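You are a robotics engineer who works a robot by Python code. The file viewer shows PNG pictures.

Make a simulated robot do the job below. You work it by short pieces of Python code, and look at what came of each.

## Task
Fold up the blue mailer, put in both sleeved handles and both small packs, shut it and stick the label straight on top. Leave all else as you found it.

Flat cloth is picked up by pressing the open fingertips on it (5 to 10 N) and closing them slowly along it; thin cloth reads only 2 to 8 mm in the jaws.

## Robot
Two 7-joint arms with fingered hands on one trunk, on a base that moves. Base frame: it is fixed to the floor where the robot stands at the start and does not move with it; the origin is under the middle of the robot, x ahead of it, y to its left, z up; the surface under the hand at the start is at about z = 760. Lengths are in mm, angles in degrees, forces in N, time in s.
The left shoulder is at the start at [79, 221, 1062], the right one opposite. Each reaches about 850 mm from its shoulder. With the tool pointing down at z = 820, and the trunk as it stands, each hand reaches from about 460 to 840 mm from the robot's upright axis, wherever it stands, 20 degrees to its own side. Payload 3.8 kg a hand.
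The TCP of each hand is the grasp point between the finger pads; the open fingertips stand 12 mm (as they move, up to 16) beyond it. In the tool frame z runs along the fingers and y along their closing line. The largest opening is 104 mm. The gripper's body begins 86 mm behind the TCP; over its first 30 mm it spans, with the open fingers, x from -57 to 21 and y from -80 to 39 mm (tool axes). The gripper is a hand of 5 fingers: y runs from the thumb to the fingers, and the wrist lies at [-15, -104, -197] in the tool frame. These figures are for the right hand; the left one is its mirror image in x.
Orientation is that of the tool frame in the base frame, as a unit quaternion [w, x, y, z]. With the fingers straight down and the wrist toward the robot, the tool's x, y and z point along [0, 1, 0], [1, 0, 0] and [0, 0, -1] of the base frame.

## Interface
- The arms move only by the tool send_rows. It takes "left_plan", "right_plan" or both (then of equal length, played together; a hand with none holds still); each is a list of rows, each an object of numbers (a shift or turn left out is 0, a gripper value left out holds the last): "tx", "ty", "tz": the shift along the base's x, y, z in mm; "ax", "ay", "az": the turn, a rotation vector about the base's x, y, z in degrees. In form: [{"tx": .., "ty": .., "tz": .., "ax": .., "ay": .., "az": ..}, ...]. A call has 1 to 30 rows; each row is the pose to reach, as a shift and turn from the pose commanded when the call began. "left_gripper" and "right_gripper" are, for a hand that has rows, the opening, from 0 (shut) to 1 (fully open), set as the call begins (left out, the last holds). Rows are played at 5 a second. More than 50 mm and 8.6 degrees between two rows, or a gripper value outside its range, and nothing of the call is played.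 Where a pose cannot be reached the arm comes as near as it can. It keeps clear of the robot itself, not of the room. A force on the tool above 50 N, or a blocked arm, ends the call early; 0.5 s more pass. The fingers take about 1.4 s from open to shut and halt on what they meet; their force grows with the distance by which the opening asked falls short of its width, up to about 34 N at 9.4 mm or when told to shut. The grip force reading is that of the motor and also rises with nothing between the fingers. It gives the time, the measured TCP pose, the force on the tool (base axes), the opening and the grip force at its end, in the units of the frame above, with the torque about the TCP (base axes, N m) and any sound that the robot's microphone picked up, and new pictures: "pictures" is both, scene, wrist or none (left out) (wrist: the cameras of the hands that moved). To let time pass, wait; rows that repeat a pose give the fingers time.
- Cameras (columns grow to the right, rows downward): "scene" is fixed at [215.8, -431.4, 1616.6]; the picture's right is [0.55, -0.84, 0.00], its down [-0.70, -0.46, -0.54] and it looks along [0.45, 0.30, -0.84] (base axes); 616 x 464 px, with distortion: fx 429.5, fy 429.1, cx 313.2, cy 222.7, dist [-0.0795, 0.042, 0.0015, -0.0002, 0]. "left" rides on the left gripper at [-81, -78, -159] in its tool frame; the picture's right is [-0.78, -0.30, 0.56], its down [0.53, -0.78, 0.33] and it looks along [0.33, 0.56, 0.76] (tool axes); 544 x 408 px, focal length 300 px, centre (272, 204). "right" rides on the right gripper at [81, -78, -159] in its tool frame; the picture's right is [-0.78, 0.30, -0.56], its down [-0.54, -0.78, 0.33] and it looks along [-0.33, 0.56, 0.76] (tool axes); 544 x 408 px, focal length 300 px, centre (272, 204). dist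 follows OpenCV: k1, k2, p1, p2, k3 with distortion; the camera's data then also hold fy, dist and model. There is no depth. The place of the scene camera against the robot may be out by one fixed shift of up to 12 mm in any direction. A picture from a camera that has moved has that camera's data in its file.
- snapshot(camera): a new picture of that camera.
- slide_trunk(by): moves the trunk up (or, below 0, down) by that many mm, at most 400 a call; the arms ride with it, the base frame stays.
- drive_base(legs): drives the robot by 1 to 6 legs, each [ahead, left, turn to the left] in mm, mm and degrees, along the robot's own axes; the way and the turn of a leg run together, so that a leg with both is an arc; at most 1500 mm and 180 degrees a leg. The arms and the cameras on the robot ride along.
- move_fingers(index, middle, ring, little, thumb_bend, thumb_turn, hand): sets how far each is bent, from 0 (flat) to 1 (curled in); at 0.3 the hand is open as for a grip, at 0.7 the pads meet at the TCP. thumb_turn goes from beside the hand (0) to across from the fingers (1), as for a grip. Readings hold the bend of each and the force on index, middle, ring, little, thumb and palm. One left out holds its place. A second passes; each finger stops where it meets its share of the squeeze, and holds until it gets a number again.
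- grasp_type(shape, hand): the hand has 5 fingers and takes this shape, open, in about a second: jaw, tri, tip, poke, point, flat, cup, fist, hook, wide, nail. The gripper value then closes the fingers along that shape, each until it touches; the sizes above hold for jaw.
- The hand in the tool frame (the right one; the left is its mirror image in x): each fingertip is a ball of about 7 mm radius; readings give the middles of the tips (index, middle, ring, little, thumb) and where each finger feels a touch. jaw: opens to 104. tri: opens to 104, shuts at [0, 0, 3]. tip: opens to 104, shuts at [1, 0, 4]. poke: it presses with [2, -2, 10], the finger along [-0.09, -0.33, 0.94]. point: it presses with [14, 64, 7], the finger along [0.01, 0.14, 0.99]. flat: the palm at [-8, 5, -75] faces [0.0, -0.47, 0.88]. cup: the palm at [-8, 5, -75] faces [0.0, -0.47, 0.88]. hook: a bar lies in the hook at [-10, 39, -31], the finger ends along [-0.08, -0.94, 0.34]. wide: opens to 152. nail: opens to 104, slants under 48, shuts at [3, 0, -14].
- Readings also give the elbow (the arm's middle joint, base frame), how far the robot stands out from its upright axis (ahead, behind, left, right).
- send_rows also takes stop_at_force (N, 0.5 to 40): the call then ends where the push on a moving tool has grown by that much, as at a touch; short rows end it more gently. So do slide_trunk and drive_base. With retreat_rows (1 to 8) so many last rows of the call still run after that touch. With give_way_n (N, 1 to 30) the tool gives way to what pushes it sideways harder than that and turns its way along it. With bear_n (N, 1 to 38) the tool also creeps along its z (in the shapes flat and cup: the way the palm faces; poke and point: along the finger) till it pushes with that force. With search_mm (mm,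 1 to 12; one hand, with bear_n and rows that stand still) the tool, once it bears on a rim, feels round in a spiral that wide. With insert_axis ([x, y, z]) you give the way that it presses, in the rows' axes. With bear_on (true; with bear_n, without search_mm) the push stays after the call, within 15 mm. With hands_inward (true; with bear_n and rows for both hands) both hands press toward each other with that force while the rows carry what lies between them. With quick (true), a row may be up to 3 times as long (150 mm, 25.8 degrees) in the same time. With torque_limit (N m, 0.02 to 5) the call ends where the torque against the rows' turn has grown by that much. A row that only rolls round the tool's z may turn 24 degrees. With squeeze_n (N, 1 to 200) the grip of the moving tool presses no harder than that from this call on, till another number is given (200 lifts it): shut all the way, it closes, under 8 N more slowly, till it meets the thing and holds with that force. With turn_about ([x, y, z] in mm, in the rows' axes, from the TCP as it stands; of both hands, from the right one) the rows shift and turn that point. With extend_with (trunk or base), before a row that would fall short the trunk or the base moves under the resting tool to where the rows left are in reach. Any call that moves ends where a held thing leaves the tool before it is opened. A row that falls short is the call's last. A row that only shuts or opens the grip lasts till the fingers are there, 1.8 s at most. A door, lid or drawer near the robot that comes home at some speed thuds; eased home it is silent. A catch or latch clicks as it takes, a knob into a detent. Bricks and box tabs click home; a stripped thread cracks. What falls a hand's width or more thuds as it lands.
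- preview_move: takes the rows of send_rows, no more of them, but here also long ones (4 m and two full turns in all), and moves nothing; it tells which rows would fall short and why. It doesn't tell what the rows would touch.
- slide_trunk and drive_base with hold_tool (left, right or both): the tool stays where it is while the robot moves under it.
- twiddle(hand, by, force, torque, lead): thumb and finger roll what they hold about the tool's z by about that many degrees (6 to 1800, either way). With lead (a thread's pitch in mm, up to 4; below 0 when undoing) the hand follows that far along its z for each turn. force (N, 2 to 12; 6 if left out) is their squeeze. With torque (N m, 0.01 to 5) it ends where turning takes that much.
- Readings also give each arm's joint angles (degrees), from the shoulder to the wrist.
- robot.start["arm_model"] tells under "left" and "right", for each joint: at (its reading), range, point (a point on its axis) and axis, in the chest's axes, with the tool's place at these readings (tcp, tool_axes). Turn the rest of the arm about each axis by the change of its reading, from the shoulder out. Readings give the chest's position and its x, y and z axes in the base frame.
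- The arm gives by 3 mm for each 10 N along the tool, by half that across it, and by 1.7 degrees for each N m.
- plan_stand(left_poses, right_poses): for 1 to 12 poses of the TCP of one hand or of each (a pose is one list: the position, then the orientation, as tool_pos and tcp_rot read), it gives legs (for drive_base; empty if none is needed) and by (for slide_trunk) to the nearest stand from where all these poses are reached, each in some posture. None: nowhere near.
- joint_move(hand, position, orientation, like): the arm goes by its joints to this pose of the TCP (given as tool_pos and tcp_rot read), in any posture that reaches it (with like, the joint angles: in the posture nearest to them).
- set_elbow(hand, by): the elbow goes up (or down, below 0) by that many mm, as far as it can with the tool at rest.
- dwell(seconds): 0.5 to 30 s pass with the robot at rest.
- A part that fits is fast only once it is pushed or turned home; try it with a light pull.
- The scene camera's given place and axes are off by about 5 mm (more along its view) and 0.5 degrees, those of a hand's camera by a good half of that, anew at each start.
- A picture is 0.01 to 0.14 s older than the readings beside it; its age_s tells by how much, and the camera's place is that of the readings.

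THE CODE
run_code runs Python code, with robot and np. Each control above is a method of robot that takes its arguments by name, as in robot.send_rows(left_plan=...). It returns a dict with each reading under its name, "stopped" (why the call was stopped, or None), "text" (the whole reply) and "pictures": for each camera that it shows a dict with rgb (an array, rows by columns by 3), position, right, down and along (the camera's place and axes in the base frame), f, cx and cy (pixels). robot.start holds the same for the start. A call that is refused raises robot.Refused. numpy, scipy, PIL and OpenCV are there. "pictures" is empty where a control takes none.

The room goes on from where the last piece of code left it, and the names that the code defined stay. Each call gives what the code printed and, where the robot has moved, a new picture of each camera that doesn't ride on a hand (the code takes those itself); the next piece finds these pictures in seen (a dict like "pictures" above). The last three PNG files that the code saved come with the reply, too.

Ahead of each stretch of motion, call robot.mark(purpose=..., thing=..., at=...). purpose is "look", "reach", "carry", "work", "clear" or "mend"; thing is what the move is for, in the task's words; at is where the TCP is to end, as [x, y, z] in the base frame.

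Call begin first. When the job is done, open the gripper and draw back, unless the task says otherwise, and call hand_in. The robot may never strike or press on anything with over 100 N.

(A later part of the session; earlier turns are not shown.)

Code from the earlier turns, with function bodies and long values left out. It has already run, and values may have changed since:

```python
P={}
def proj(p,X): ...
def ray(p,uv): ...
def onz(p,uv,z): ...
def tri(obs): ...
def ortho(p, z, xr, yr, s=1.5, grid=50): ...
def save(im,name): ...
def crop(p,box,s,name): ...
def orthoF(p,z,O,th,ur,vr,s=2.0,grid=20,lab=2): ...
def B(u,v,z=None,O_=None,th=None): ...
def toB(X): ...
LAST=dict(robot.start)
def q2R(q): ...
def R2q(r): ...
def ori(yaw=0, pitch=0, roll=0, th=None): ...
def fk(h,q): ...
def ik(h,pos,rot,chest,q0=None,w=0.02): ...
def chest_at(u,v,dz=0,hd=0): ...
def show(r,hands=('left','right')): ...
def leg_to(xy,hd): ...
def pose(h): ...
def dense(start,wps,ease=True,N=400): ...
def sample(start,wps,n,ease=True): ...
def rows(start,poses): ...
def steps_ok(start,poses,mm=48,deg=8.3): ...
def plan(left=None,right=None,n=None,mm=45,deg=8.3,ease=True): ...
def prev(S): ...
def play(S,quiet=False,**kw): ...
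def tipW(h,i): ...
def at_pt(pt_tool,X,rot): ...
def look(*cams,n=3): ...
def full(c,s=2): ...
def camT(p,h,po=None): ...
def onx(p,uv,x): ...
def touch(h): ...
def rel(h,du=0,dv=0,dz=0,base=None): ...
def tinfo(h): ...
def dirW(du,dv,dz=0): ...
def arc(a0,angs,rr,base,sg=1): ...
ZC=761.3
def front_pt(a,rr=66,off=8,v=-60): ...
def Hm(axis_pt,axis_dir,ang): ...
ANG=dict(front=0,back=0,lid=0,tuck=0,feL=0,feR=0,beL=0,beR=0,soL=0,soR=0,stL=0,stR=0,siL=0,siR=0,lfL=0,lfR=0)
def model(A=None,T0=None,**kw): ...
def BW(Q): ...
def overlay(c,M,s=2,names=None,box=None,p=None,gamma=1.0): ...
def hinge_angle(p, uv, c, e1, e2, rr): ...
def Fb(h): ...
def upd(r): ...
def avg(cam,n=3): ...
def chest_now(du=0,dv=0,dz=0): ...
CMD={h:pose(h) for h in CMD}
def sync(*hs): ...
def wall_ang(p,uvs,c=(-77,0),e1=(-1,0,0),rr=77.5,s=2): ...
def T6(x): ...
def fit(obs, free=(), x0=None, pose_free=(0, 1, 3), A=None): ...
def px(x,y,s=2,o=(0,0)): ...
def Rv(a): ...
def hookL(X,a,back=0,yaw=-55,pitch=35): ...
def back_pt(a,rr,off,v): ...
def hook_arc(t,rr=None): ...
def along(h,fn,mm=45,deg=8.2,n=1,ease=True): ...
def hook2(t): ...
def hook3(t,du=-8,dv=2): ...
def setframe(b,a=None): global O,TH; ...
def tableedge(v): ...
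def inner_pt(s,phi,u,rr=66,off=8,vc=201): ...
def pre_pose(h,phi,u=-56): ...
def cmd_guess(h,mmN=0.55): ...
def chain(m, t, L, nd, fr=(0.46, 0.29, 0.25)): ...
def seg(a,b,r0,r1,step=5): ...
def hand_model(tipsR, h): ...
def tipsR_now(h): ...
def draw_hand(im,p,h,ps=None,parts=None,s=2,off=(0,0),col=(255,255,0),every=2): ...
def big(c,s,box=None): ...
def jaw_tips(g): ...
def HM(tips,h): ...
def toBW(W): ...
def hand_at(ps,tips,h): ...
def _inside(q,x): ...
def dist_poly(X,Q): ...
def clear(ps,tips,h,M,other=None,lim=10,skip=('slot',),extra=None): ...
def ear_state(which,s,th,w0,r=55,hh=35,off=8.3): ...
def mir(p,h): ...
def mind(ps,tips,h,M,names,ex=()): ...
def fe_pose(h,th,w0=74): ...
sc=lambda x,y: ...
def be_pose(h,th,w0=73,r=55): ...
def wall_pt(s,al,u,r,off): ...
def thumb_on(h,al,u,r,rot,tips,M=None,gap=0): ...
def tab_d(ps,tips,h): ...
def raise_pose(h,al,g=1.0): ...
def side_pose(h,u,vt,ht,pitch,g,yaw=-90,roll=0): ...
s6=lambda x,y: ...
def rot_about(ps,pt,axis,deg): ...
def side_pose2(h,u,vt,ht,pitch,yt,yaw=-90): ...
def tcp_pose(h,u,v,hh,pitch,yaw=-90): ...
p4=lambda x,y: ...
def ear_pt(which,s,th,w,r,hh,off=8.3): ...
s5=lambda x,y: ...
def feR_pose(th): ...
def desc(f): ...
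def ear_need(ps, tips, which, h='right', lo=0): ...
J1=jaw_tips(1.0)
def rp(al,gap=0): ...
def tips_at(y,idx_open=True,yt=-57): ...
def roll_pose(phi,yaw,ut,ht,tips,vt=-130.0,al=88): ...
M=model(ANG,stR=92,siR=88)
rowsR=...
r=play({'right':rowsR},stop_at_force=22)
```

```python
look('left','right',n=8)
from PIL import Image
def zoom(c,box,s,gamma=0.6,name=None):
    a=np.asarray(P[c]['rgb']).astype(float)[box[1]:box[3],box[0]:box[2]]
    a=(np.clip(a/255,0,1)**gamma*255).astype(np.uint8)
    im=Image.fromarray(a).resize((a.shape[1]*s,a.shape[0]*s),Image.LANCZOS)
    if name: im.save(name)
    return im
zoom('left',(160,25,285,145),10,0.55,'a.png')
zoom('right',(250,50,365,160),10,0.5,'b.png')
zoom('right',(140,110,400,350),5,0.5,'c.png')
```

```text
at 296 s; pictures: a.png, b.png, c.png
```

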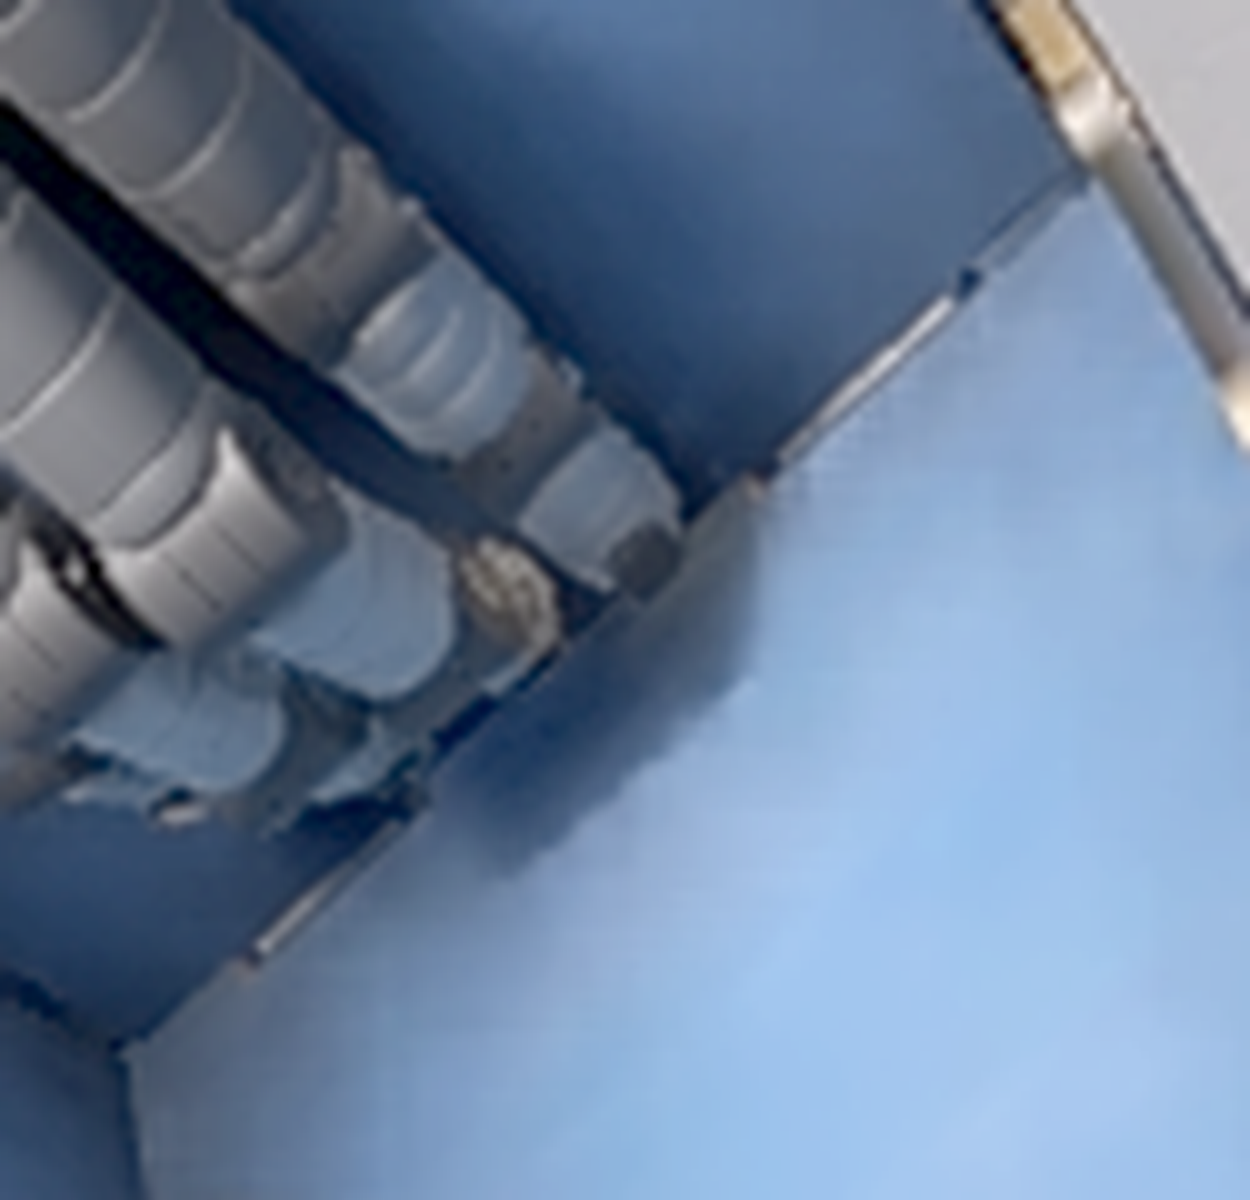

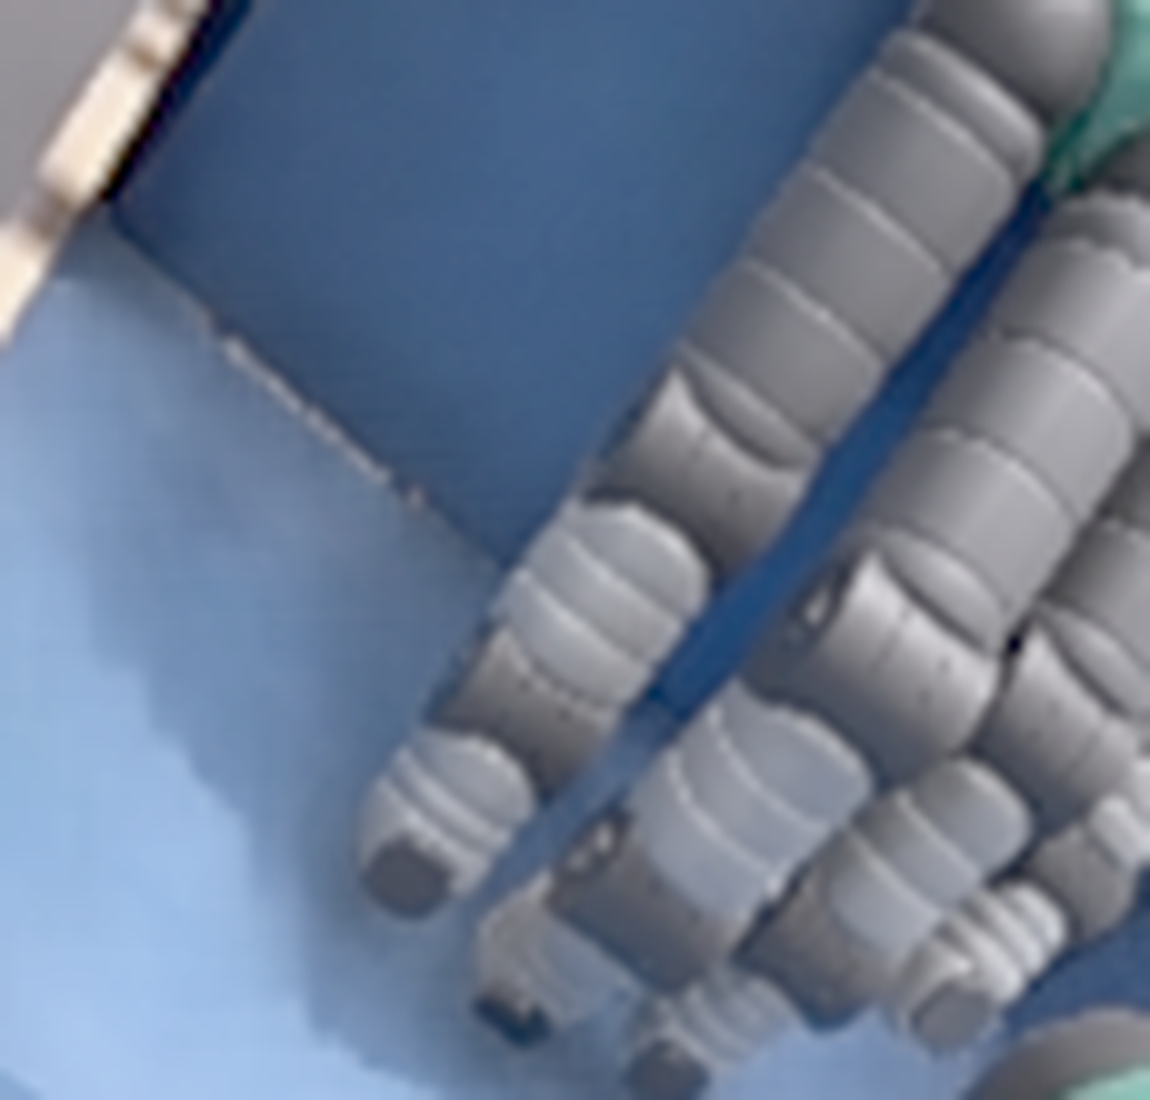

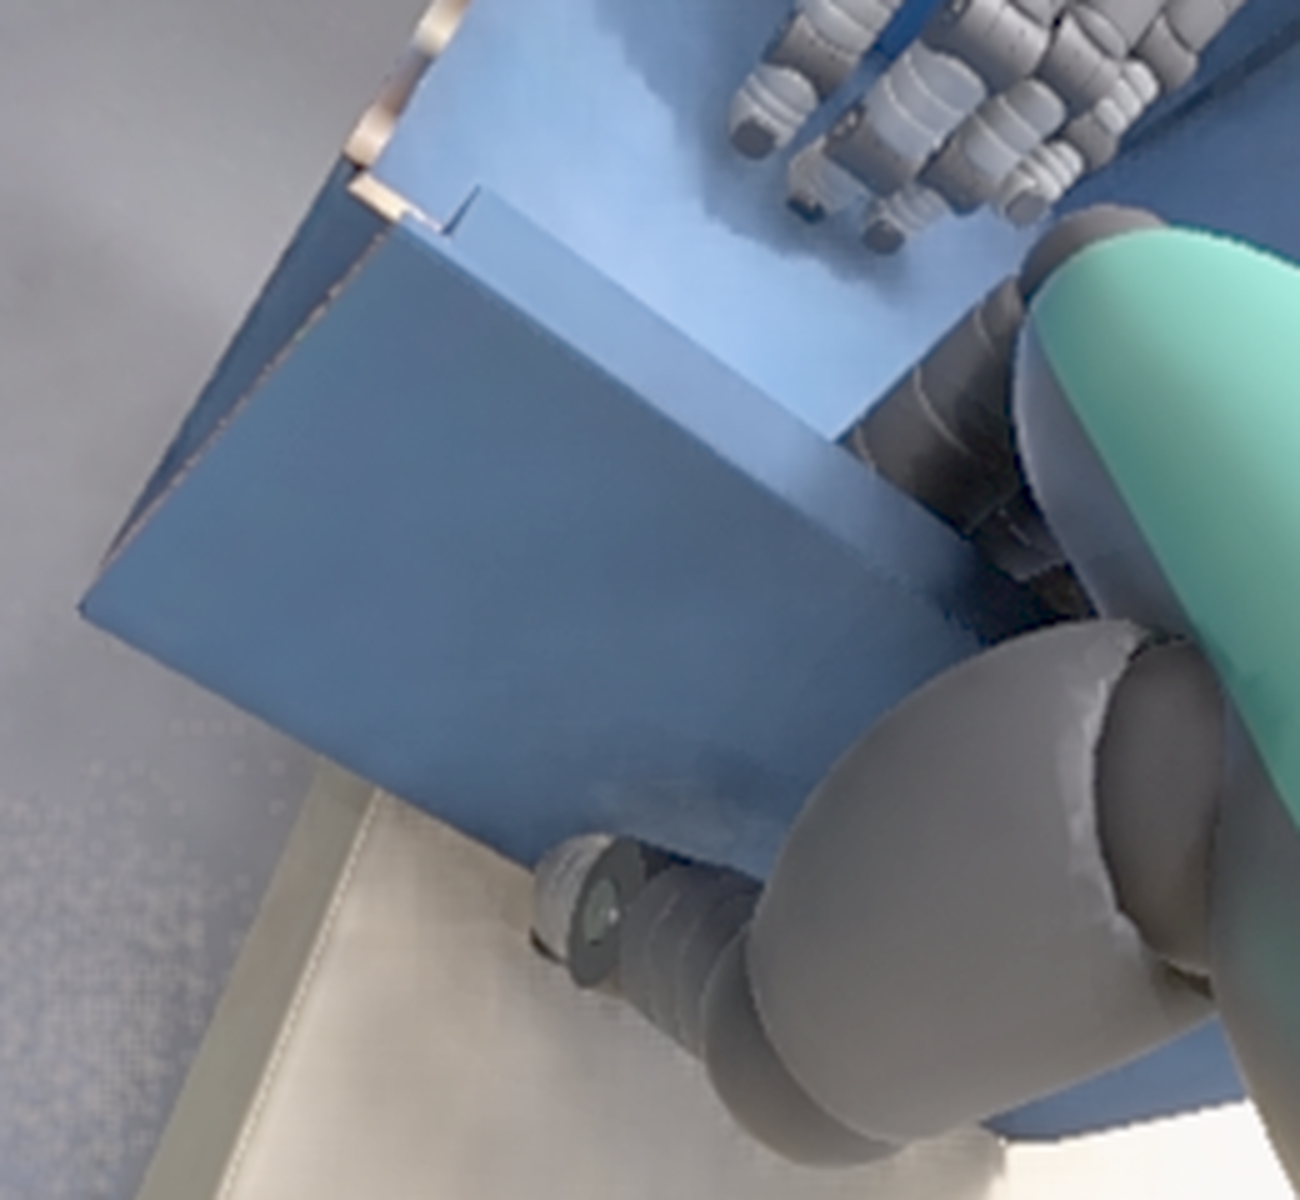

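```python
robot.mark(purpose='work',thing='press the right side wall down till its tabs click',at=[float(x) for x in CMD['right'][0]])
r=play({'right':[CMD['right']]*6},right_gripper=0,squeeze_n=16,bear_n=26); tinfo('right'); print(r.get('heard'))
look('left','right',n=6)
zoom('left',(160,25,285,145),10,0.55,'a.png')
zoom('right',(140,110,400,350),4,0.5,'c.png')
```

```text
t 297.6 stopped None {}
  left box [-12.6  93.9 771.2] F(box) [ 3.3 -3.2 26.2] T [-1.71, 0.47, -0.02] w 99.9 ff [0.0, 24.3, 0.0, 0.0, 2.9, 0.1] elb [-234.6  424.6  904.2]
  right box [ -10.2 -115.2  774. ] F(box) [-0.8 -3.5 26. ] T [-0.33, 0.08, -0.03] w 5.0 ff [9.5, 11.0, 0.1, 0.0, 23.7, 0.0] elb [-285.6 -398.3  889.2]
  >> right joints allow a turn about the tool's z of: [140.0, -140.0]
    right index tip [ -16.1 -114.5  771.5] tool [6.  0.2 2.5] touch (array([ -14.9, -118.6,  771.8]), 'rel', array([ 1.3, -4.1,  0.3]))
    right middle tip [  -0.2 -115.1  771.1] tool [-9.9 -0.4  3. ] touch (array([  -1.8, -117.1,  766.6]), 'rel', array([-1.5, -1.9, -4.5]))
    right thumb tip [ -10.7 -133.4  770.3] tool [  0.5 -18.6   0.5] touch (array([ -12.7, -129.3,  767.3]), 'rel', array([-1.9,  4.1, -3. ]))
None
at 298 s; pictures: scene, a.png, c.png
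```

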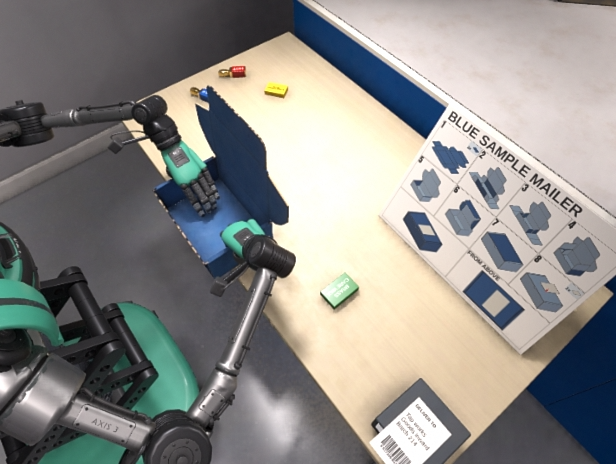

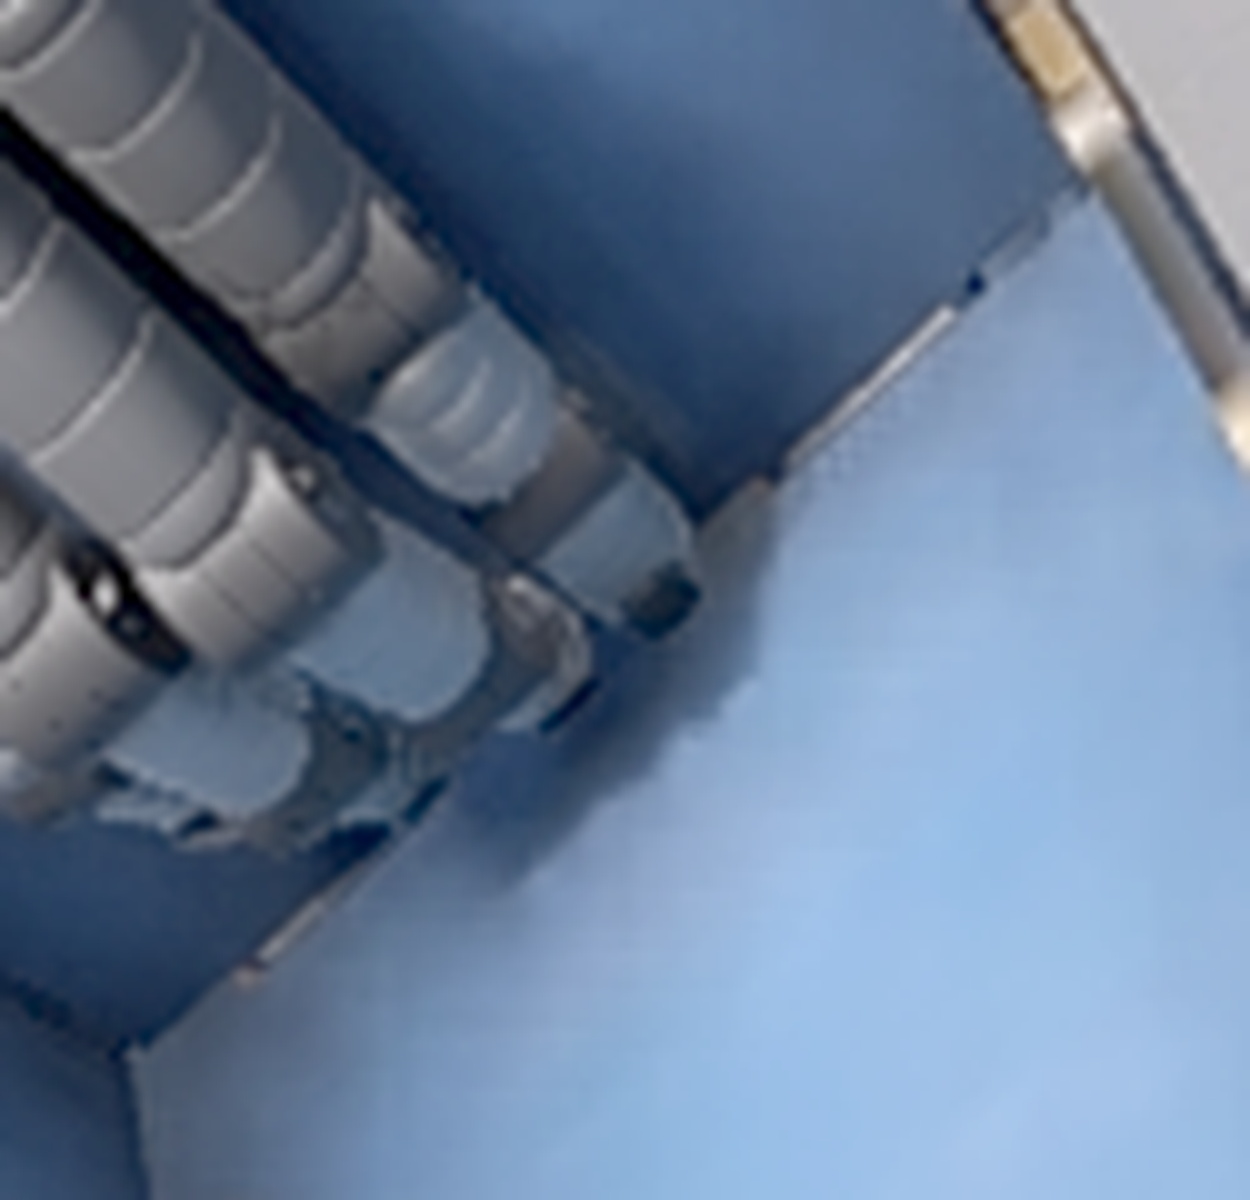

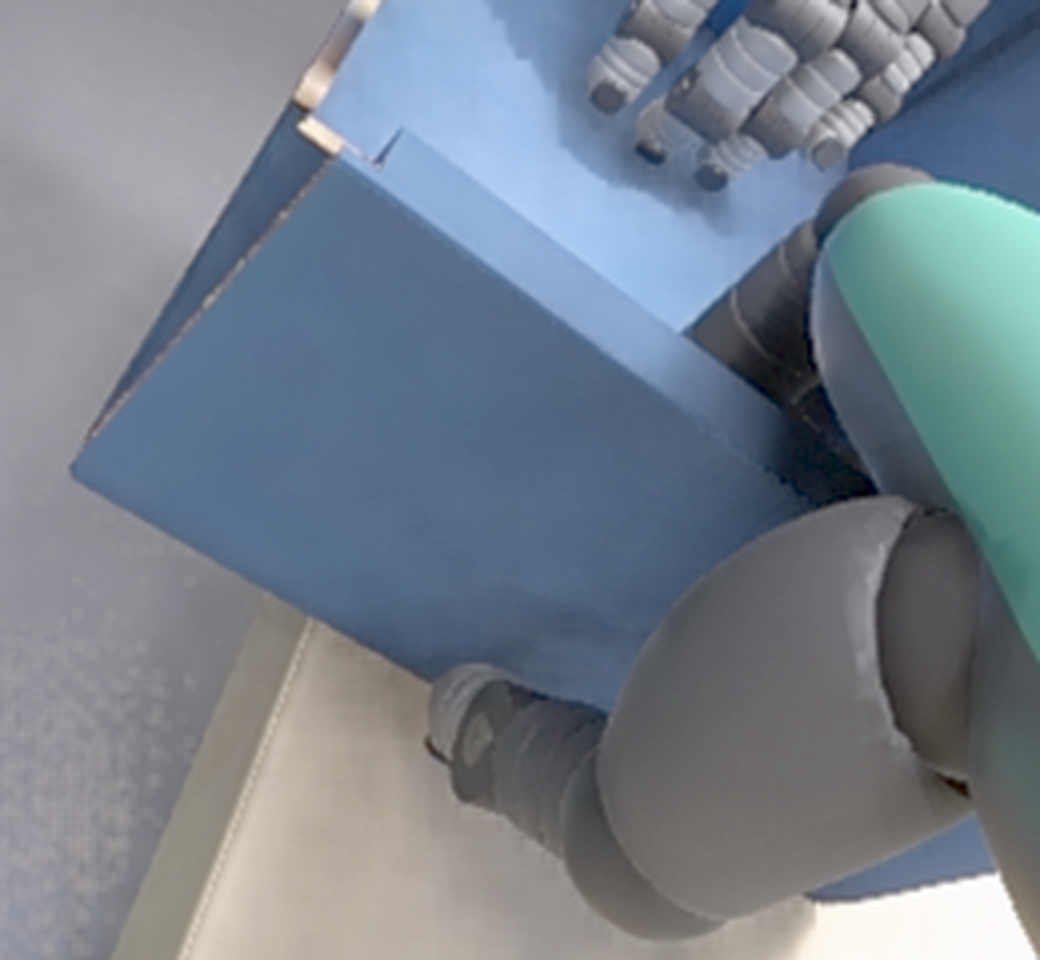

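```python
tinfo('left')
rowsR=[tcp_pose('right',-11,v,hh,p) for v,hh,p in ((116,13,10),(118,18,9),(120,24,8))]
print(toB(CMD['right'][0]))
robot.mark(purpose='reach',thing='top of the right side wall',at=[float(x) for x in rowsR[-1][0]])
r=play({'right':rowsR},right_gripper=0.27,squeeze_n=34); tinfo('right'); print(r.get('heard'))
look('left','right',n=6)
zoom('left',(160,25,285,145),10,0.55,'a.png')
zoom('right',(140,110,400,350),4,0.5,'c.png')
```

```text
left index tip [-18.7  35.7 769.6] tool [-6.5 58.1  2.7] touch None
    left middle tip [ -0.5  34.2 769. ] tool [11.6 59.7  3.6] touch (array([ -3.8,  30.6, 761.3]), 'rel', array([-3.3, -3.7, -7.7]))
    left thumb tip [-13.4 156.6 771.8] tool [ -0.4 -62.7  -1.9] touch (array([-24.5, 116.1, 836.2]), 'rel', array([-11.1, -40.5,  64.3]))
[ -10.2 -115.2  774. ]
t 298.7 stopped None {}
  left box [-12.5  92.2 771.8] F(box) [ 2.1 -4.8 24.2] T [-1.72, 0.35, 0.04] w 99.9 ff [0.0, 23.1, 0.0, 0.0, 3.7, 0.1] elb [-229.3  424.   907. ]
  right box [ -11.6 -118.7  773.5] F(box) [0.5 2.1 4.8] T [-0.07, 0.05, 0.01] w 24.1 ff [0.1, 0.1, 0.1, 0.0, 4.5, 0.1] elb [-278.4 -393.7  892.2]
  >> right joints allow a turn about the tool's z of: [130.0, -140.0]
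    right index tip [ -16.6 -101.9  771.9] tool [ 4.9 16.4  4.1] touch None
    right thumb tip [ -12.4 -142.9  768.8] tool [  0.7 -24.6   1.2] touch (array([ -17.3, -146. ,  759. ]), 'rel', array([-4.9, -3.1, -9.8]))
None
at 299 s; pictures: scene, a.png, c.png
```

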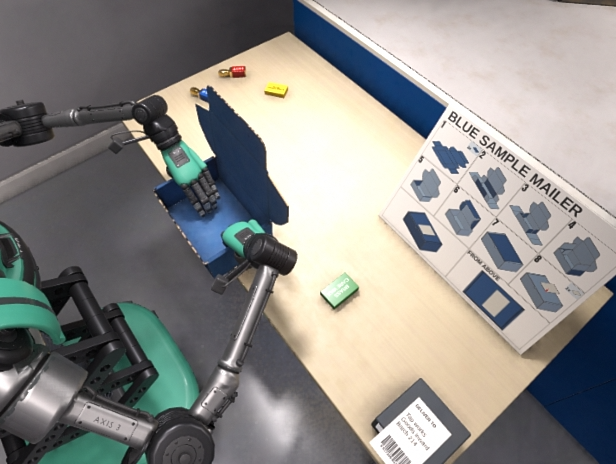

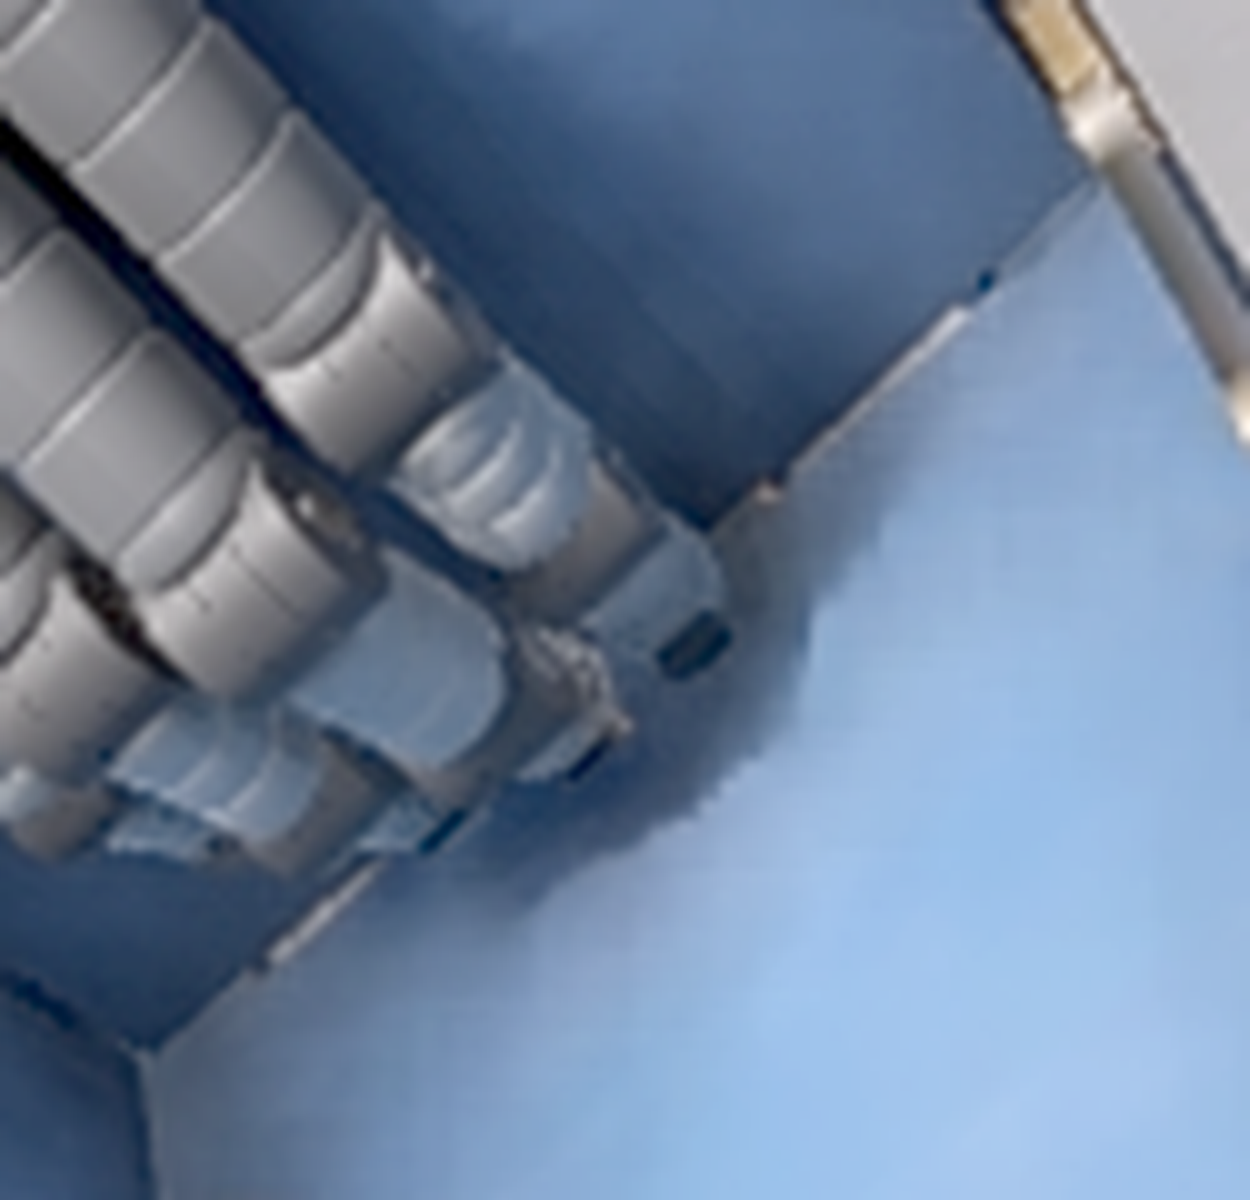

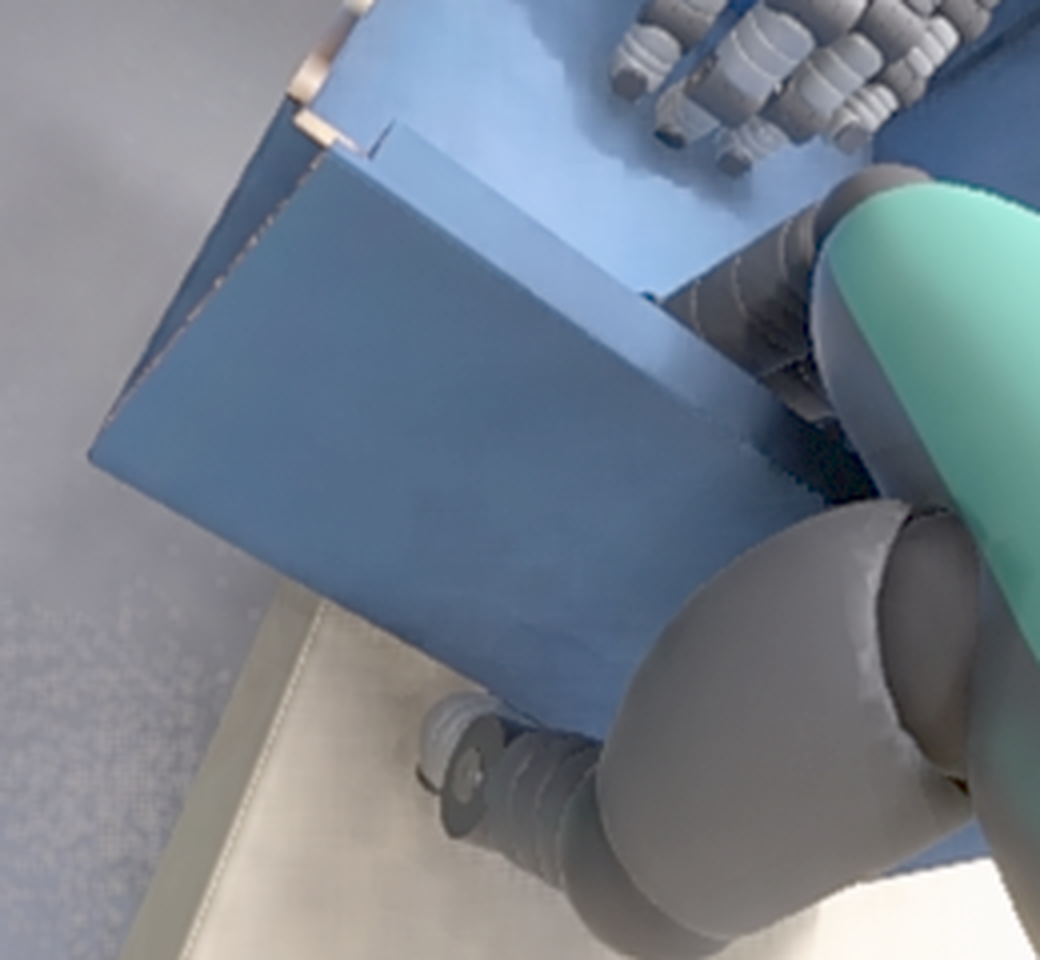

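```python
sync('right'); CMD['right']=(CMD['right'][0]+np.array([0,0,-1.5]),CMD['right'][1])
ANG.update(soR=89,stR=93,siR=88,feR=90,beR=90)
look('scene')
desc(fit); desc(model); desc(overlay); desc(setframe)
M=model(ANG,T6([0.5,-6.5,0,0,0,0]))
save(overlay('scene',M,4,None,(110,60,370,340)),'a.png')
save(overlay('right',M,2,gamma=0.7),'b.png')
save(overlay('left',M,2,gamma=0.7),'c.png')
```

```text
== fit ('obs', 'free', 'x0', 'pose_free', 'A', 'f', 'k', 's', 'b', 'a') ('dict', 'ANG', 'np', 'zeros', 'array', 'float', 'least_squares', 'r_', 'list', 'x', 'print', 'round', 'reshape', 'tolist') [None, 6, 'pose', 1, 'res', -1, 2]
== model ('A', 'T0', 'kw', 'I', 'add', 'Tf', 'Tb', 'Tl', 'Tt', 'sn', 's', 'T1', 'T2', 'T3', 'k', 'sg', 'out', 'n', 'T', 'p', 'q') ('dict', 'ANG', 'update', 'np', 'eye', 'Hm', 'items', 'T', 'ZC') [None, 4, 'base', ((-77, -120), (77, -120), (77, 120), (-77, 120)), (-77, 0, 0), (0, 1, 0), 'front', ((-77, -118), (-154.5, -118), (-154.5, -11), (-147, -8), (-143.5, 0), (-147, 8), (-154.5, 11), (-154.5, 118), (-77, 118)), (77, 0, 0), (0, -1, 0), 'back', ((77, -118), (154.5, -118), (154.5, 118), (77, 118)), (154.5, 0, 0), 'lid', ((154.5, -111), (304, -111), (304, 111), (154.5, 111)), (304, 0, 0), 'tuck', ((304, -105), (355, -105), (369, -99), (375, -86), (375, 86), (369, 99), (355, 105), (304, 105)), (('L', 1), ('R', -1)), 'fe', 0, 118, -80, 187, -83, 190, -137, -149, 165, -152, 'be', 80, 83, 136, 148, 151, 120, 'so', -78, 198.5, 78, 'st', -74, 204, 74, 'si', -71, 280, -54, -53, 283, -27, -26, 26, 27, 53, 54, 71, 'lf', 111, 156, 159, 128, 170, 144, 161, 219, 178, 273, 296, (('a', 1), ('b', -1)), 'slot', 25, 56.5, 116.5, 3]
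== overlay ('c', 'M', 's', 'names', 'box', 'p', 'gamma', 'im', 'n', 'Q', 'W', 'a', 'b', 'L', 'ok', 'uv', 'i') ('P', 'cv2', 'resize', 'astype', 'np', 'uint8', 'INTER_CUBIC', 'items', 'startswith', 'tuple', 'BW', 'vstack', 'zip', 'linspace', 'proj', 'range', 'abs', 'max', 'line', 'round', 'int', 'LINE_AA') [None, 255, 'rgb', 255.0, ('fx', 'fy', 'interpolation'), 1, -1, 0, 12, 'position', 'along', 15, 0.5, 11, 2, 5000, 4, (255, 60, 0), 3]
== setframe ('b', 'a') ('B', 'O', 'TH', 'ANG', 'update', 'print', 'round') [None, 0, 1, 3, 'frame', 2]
at 299 s; pictures: a.png, b.png, c.png
```

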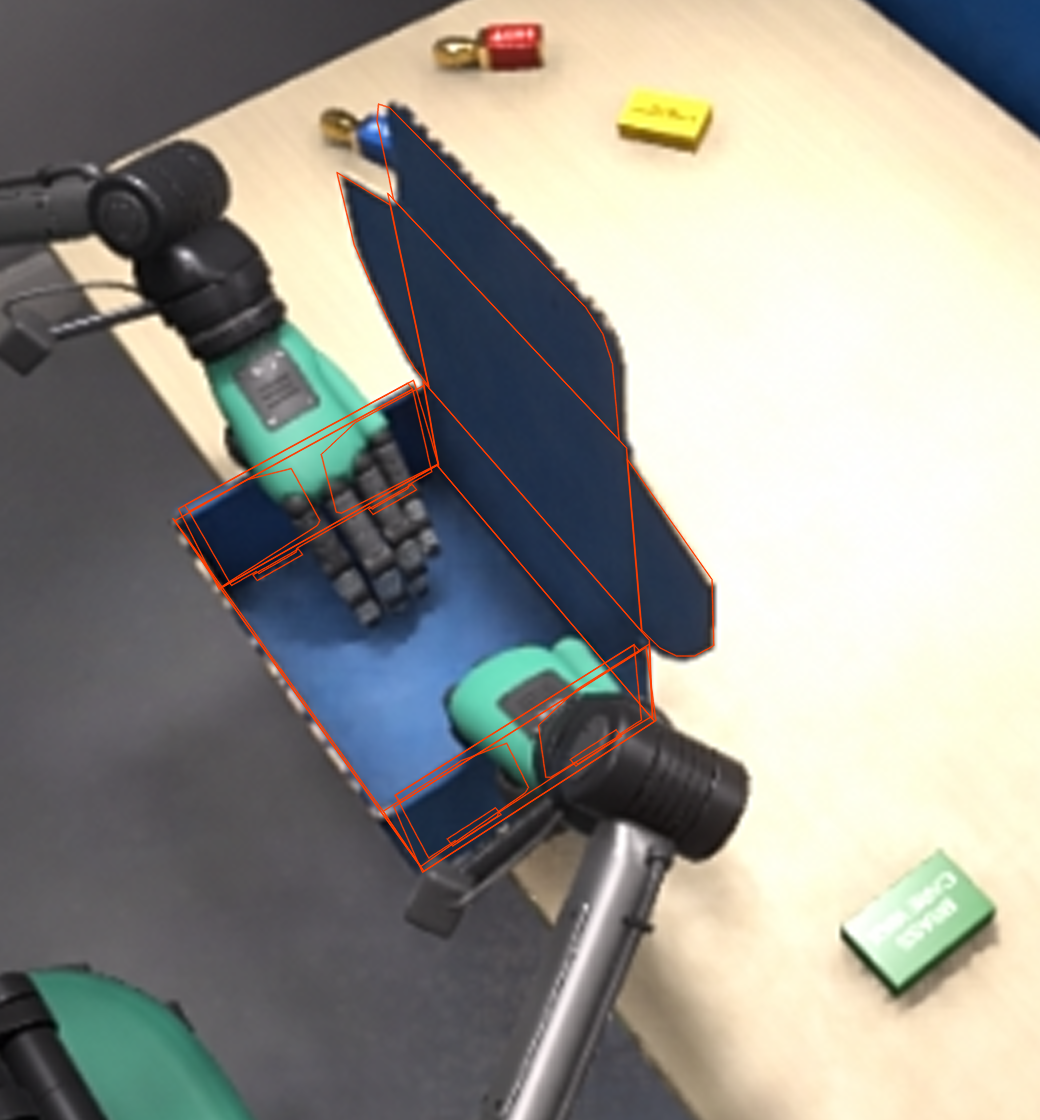

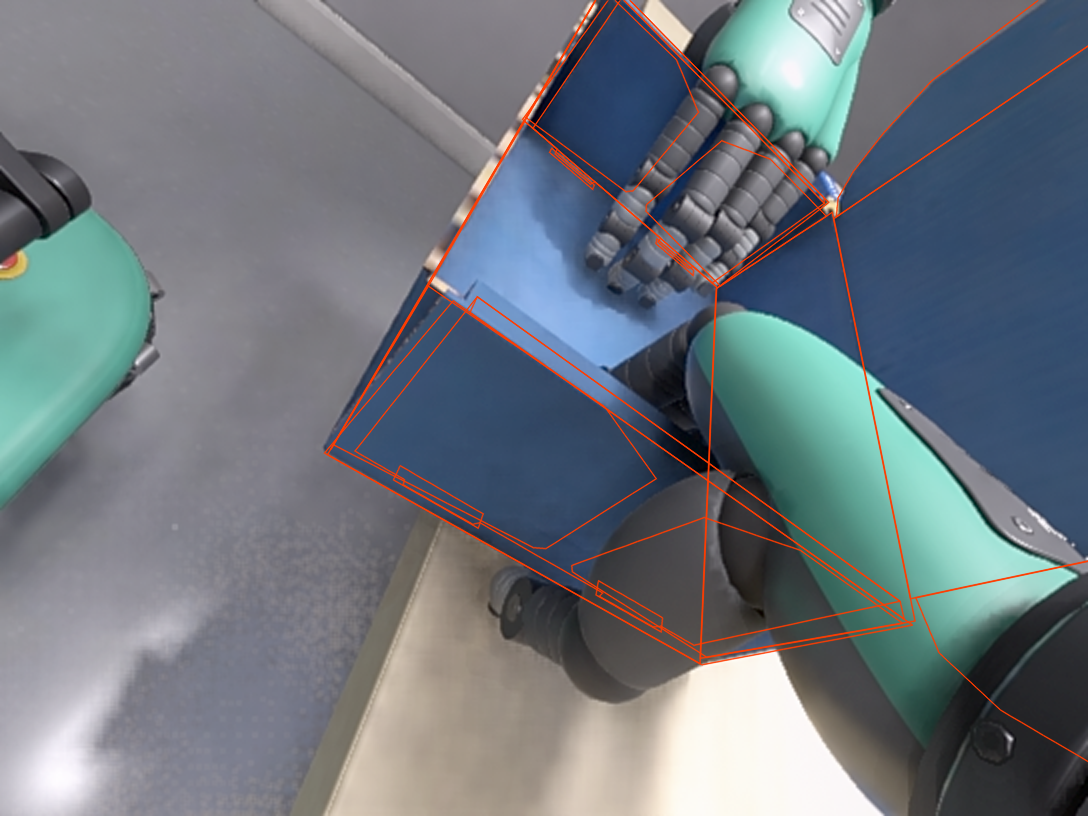

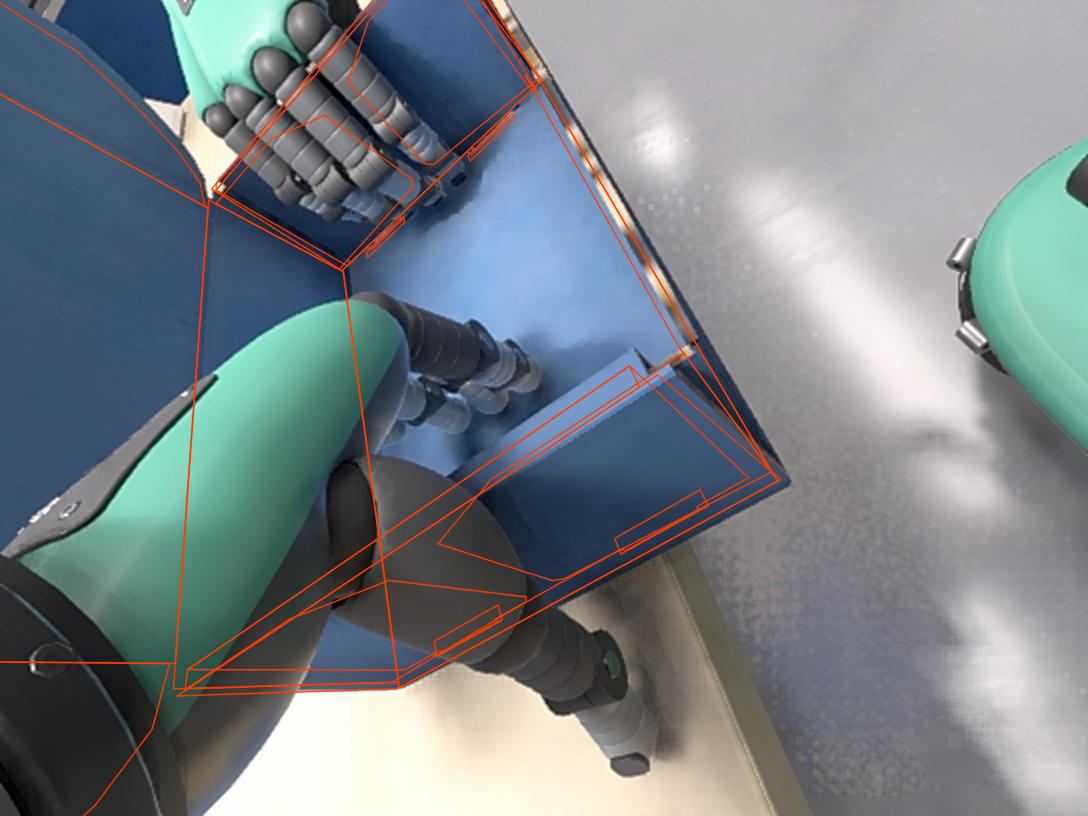

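```python
setframe(np.array([0,-6,0,0,0,0]))
top=at_pt(J1[1],(4,-116,ZC+93),ori(90,0))
W=[tcp_pose('right',-10,120,40,6),tcp_pose('right',-8,143,88,3),(top[0]+dirW(0,9,5),top[1]),top]
S=plan(right=W,mm=24,deg=6)
M=model(ANG)
for i,ps in enumerate(S['right']):
    g=min(1,0.27+0.2*(i+1)/1.4); t=jaw_tips(g)
    print(toB(ps[0]),round(g,2),clear(ps,t,'right',M,lim=12))
pv=robot.preview_move(right_plan=rows(CMD['right'],S['right'])); print(pv['text'].split('\n')[0])
```

```text
frame [545.1  52.6] -18.56
[ -10.9 -115.2  784. ] 0.41 table:thumb 9
[ -10.  -119.7  800.3] 0.56 
[  -9.2 -126.6  820.2] 0.7 
[  -8.4 -136.2  840.2] 0.84 
[  -7.6 -148.8  854.8] 0.98 
[  -7.  -164.3  863.2] 1 
[  -7.  -175.   858.3] 1 soR:middle 7 stR:middle 7 siR:middle 7
every row is in reach
at 299 s; pictures: scene
```

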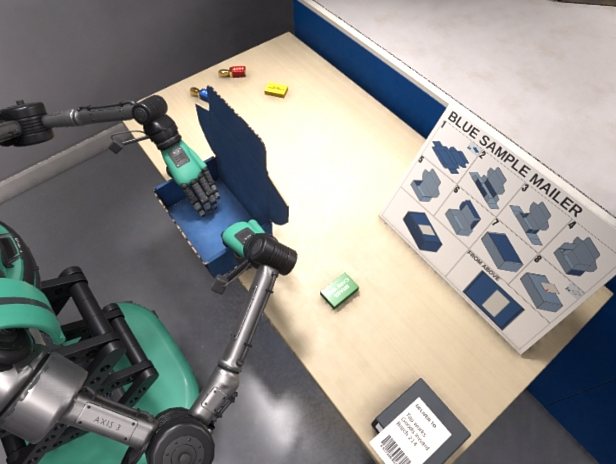

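```python
robot.mark(purpose='reach',thing='top of the right side wall',at=[float(x) for x in top[0]])
r=play(S,right_gripper=1.0); tinfo('right'); print(r.get('heard'))
pm=toB(pose('right')[0]+pose('right')[1].apply(np.array(LAST['right_fingertips'][1]))); print(pm)
if not r['stopped'] and abs(pm[1]+116)<2.5:
    dn=rel('right',0,0,-5)
    robot.mark(purpose='work',thing='press the right side wall down till its tabs click',at=[float(x) for x in dn[0]])
    r=play({'right':[rel('right',0,0,-3),dn,dn,dn,dn]},bear_n=20); tinfo('right'); print(r.get('heard'))
look('left','right',n=6)
zoom('left',(160,0,300,145),8,0.55,'a.png')
zoom('right',(120,80,420,380),4,0.5,'c.png')
```

```text
t 300.6 stopped None {}
  left box [-11.3  99.3 772.7] F(box) [ 0.1 -6.7 25.9] T [-1.78, 0.41, 0.0] w 99.9 ff [0.0, 24.8, 0.0, 0.0, 3.9, 0.0] elb [-229.3  430.   907. ]
  right box [  -7.  -175.1  858.2] F(box) [ 0.4  0.7 -0.5] T [0.01, 0.0, 0.01] w 98.1 ff [0.0, 0.1, 0.0, 0.1, 0.0, 0.0] elb [-266.6 -408.3  933.7]
  >> right joints allow a turn about the tool's z of: [200.0, -130.0]
    right index tip [ -13.  -118.9  854.7] tool [ 6.  56.2  3.4] touch None
    right thumb tip [  -7.4 -235.3  856.4] tool [  0.3 -60.2   1.9] touch None
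None
[   4.2 -116.7  854.3]
t 302.1 stopped None {'heard': 'click, click'}
  left box [-10.1  99.5 773. ] F(box) [ 2.9 -5.2 26.7] T [-1.7, 0.42, -0.04] w 98.8 ff [0.0, 25.2, 0.0, 0.0, 2.6, 0.1] elb [-234.1  430.2  903.7]
  right box [  -5.2 -174.4  847. ] F(box) [-0.9 -3.7 17.7] T [0.94, -0.47, 0.0] w 97.0 ff [1.3, 16.9, 0.0, 0.1, 0.0, 0.0] elb [-273.6 -410.3  927.3]
  >> right joints allow a turn about the tool's z of: [200.0, -130.0]
  >> heard: click, click
    right index tip [ -10.9 -117.9  846. ] tool [ 6.  56.4  2.8] touch (array([ -11.3, -116.1,  839.7]), 'rel', array([-0.3,  1.8, -6.2]))
    right middle tip [   7.2 -115.8  845.6] tool [-12.1  58.5   3.5] touch (array([   6.1, -114.2,  840.4]), 'rel', array([-1. ,  1.7, -5.2]))
    right thumb tip [  -5.6 -234.5  843.1] tool [  0.3 -60.2   1.9] touch None
click, click
at 302 s; pictures: scene, a.png, c.png
```

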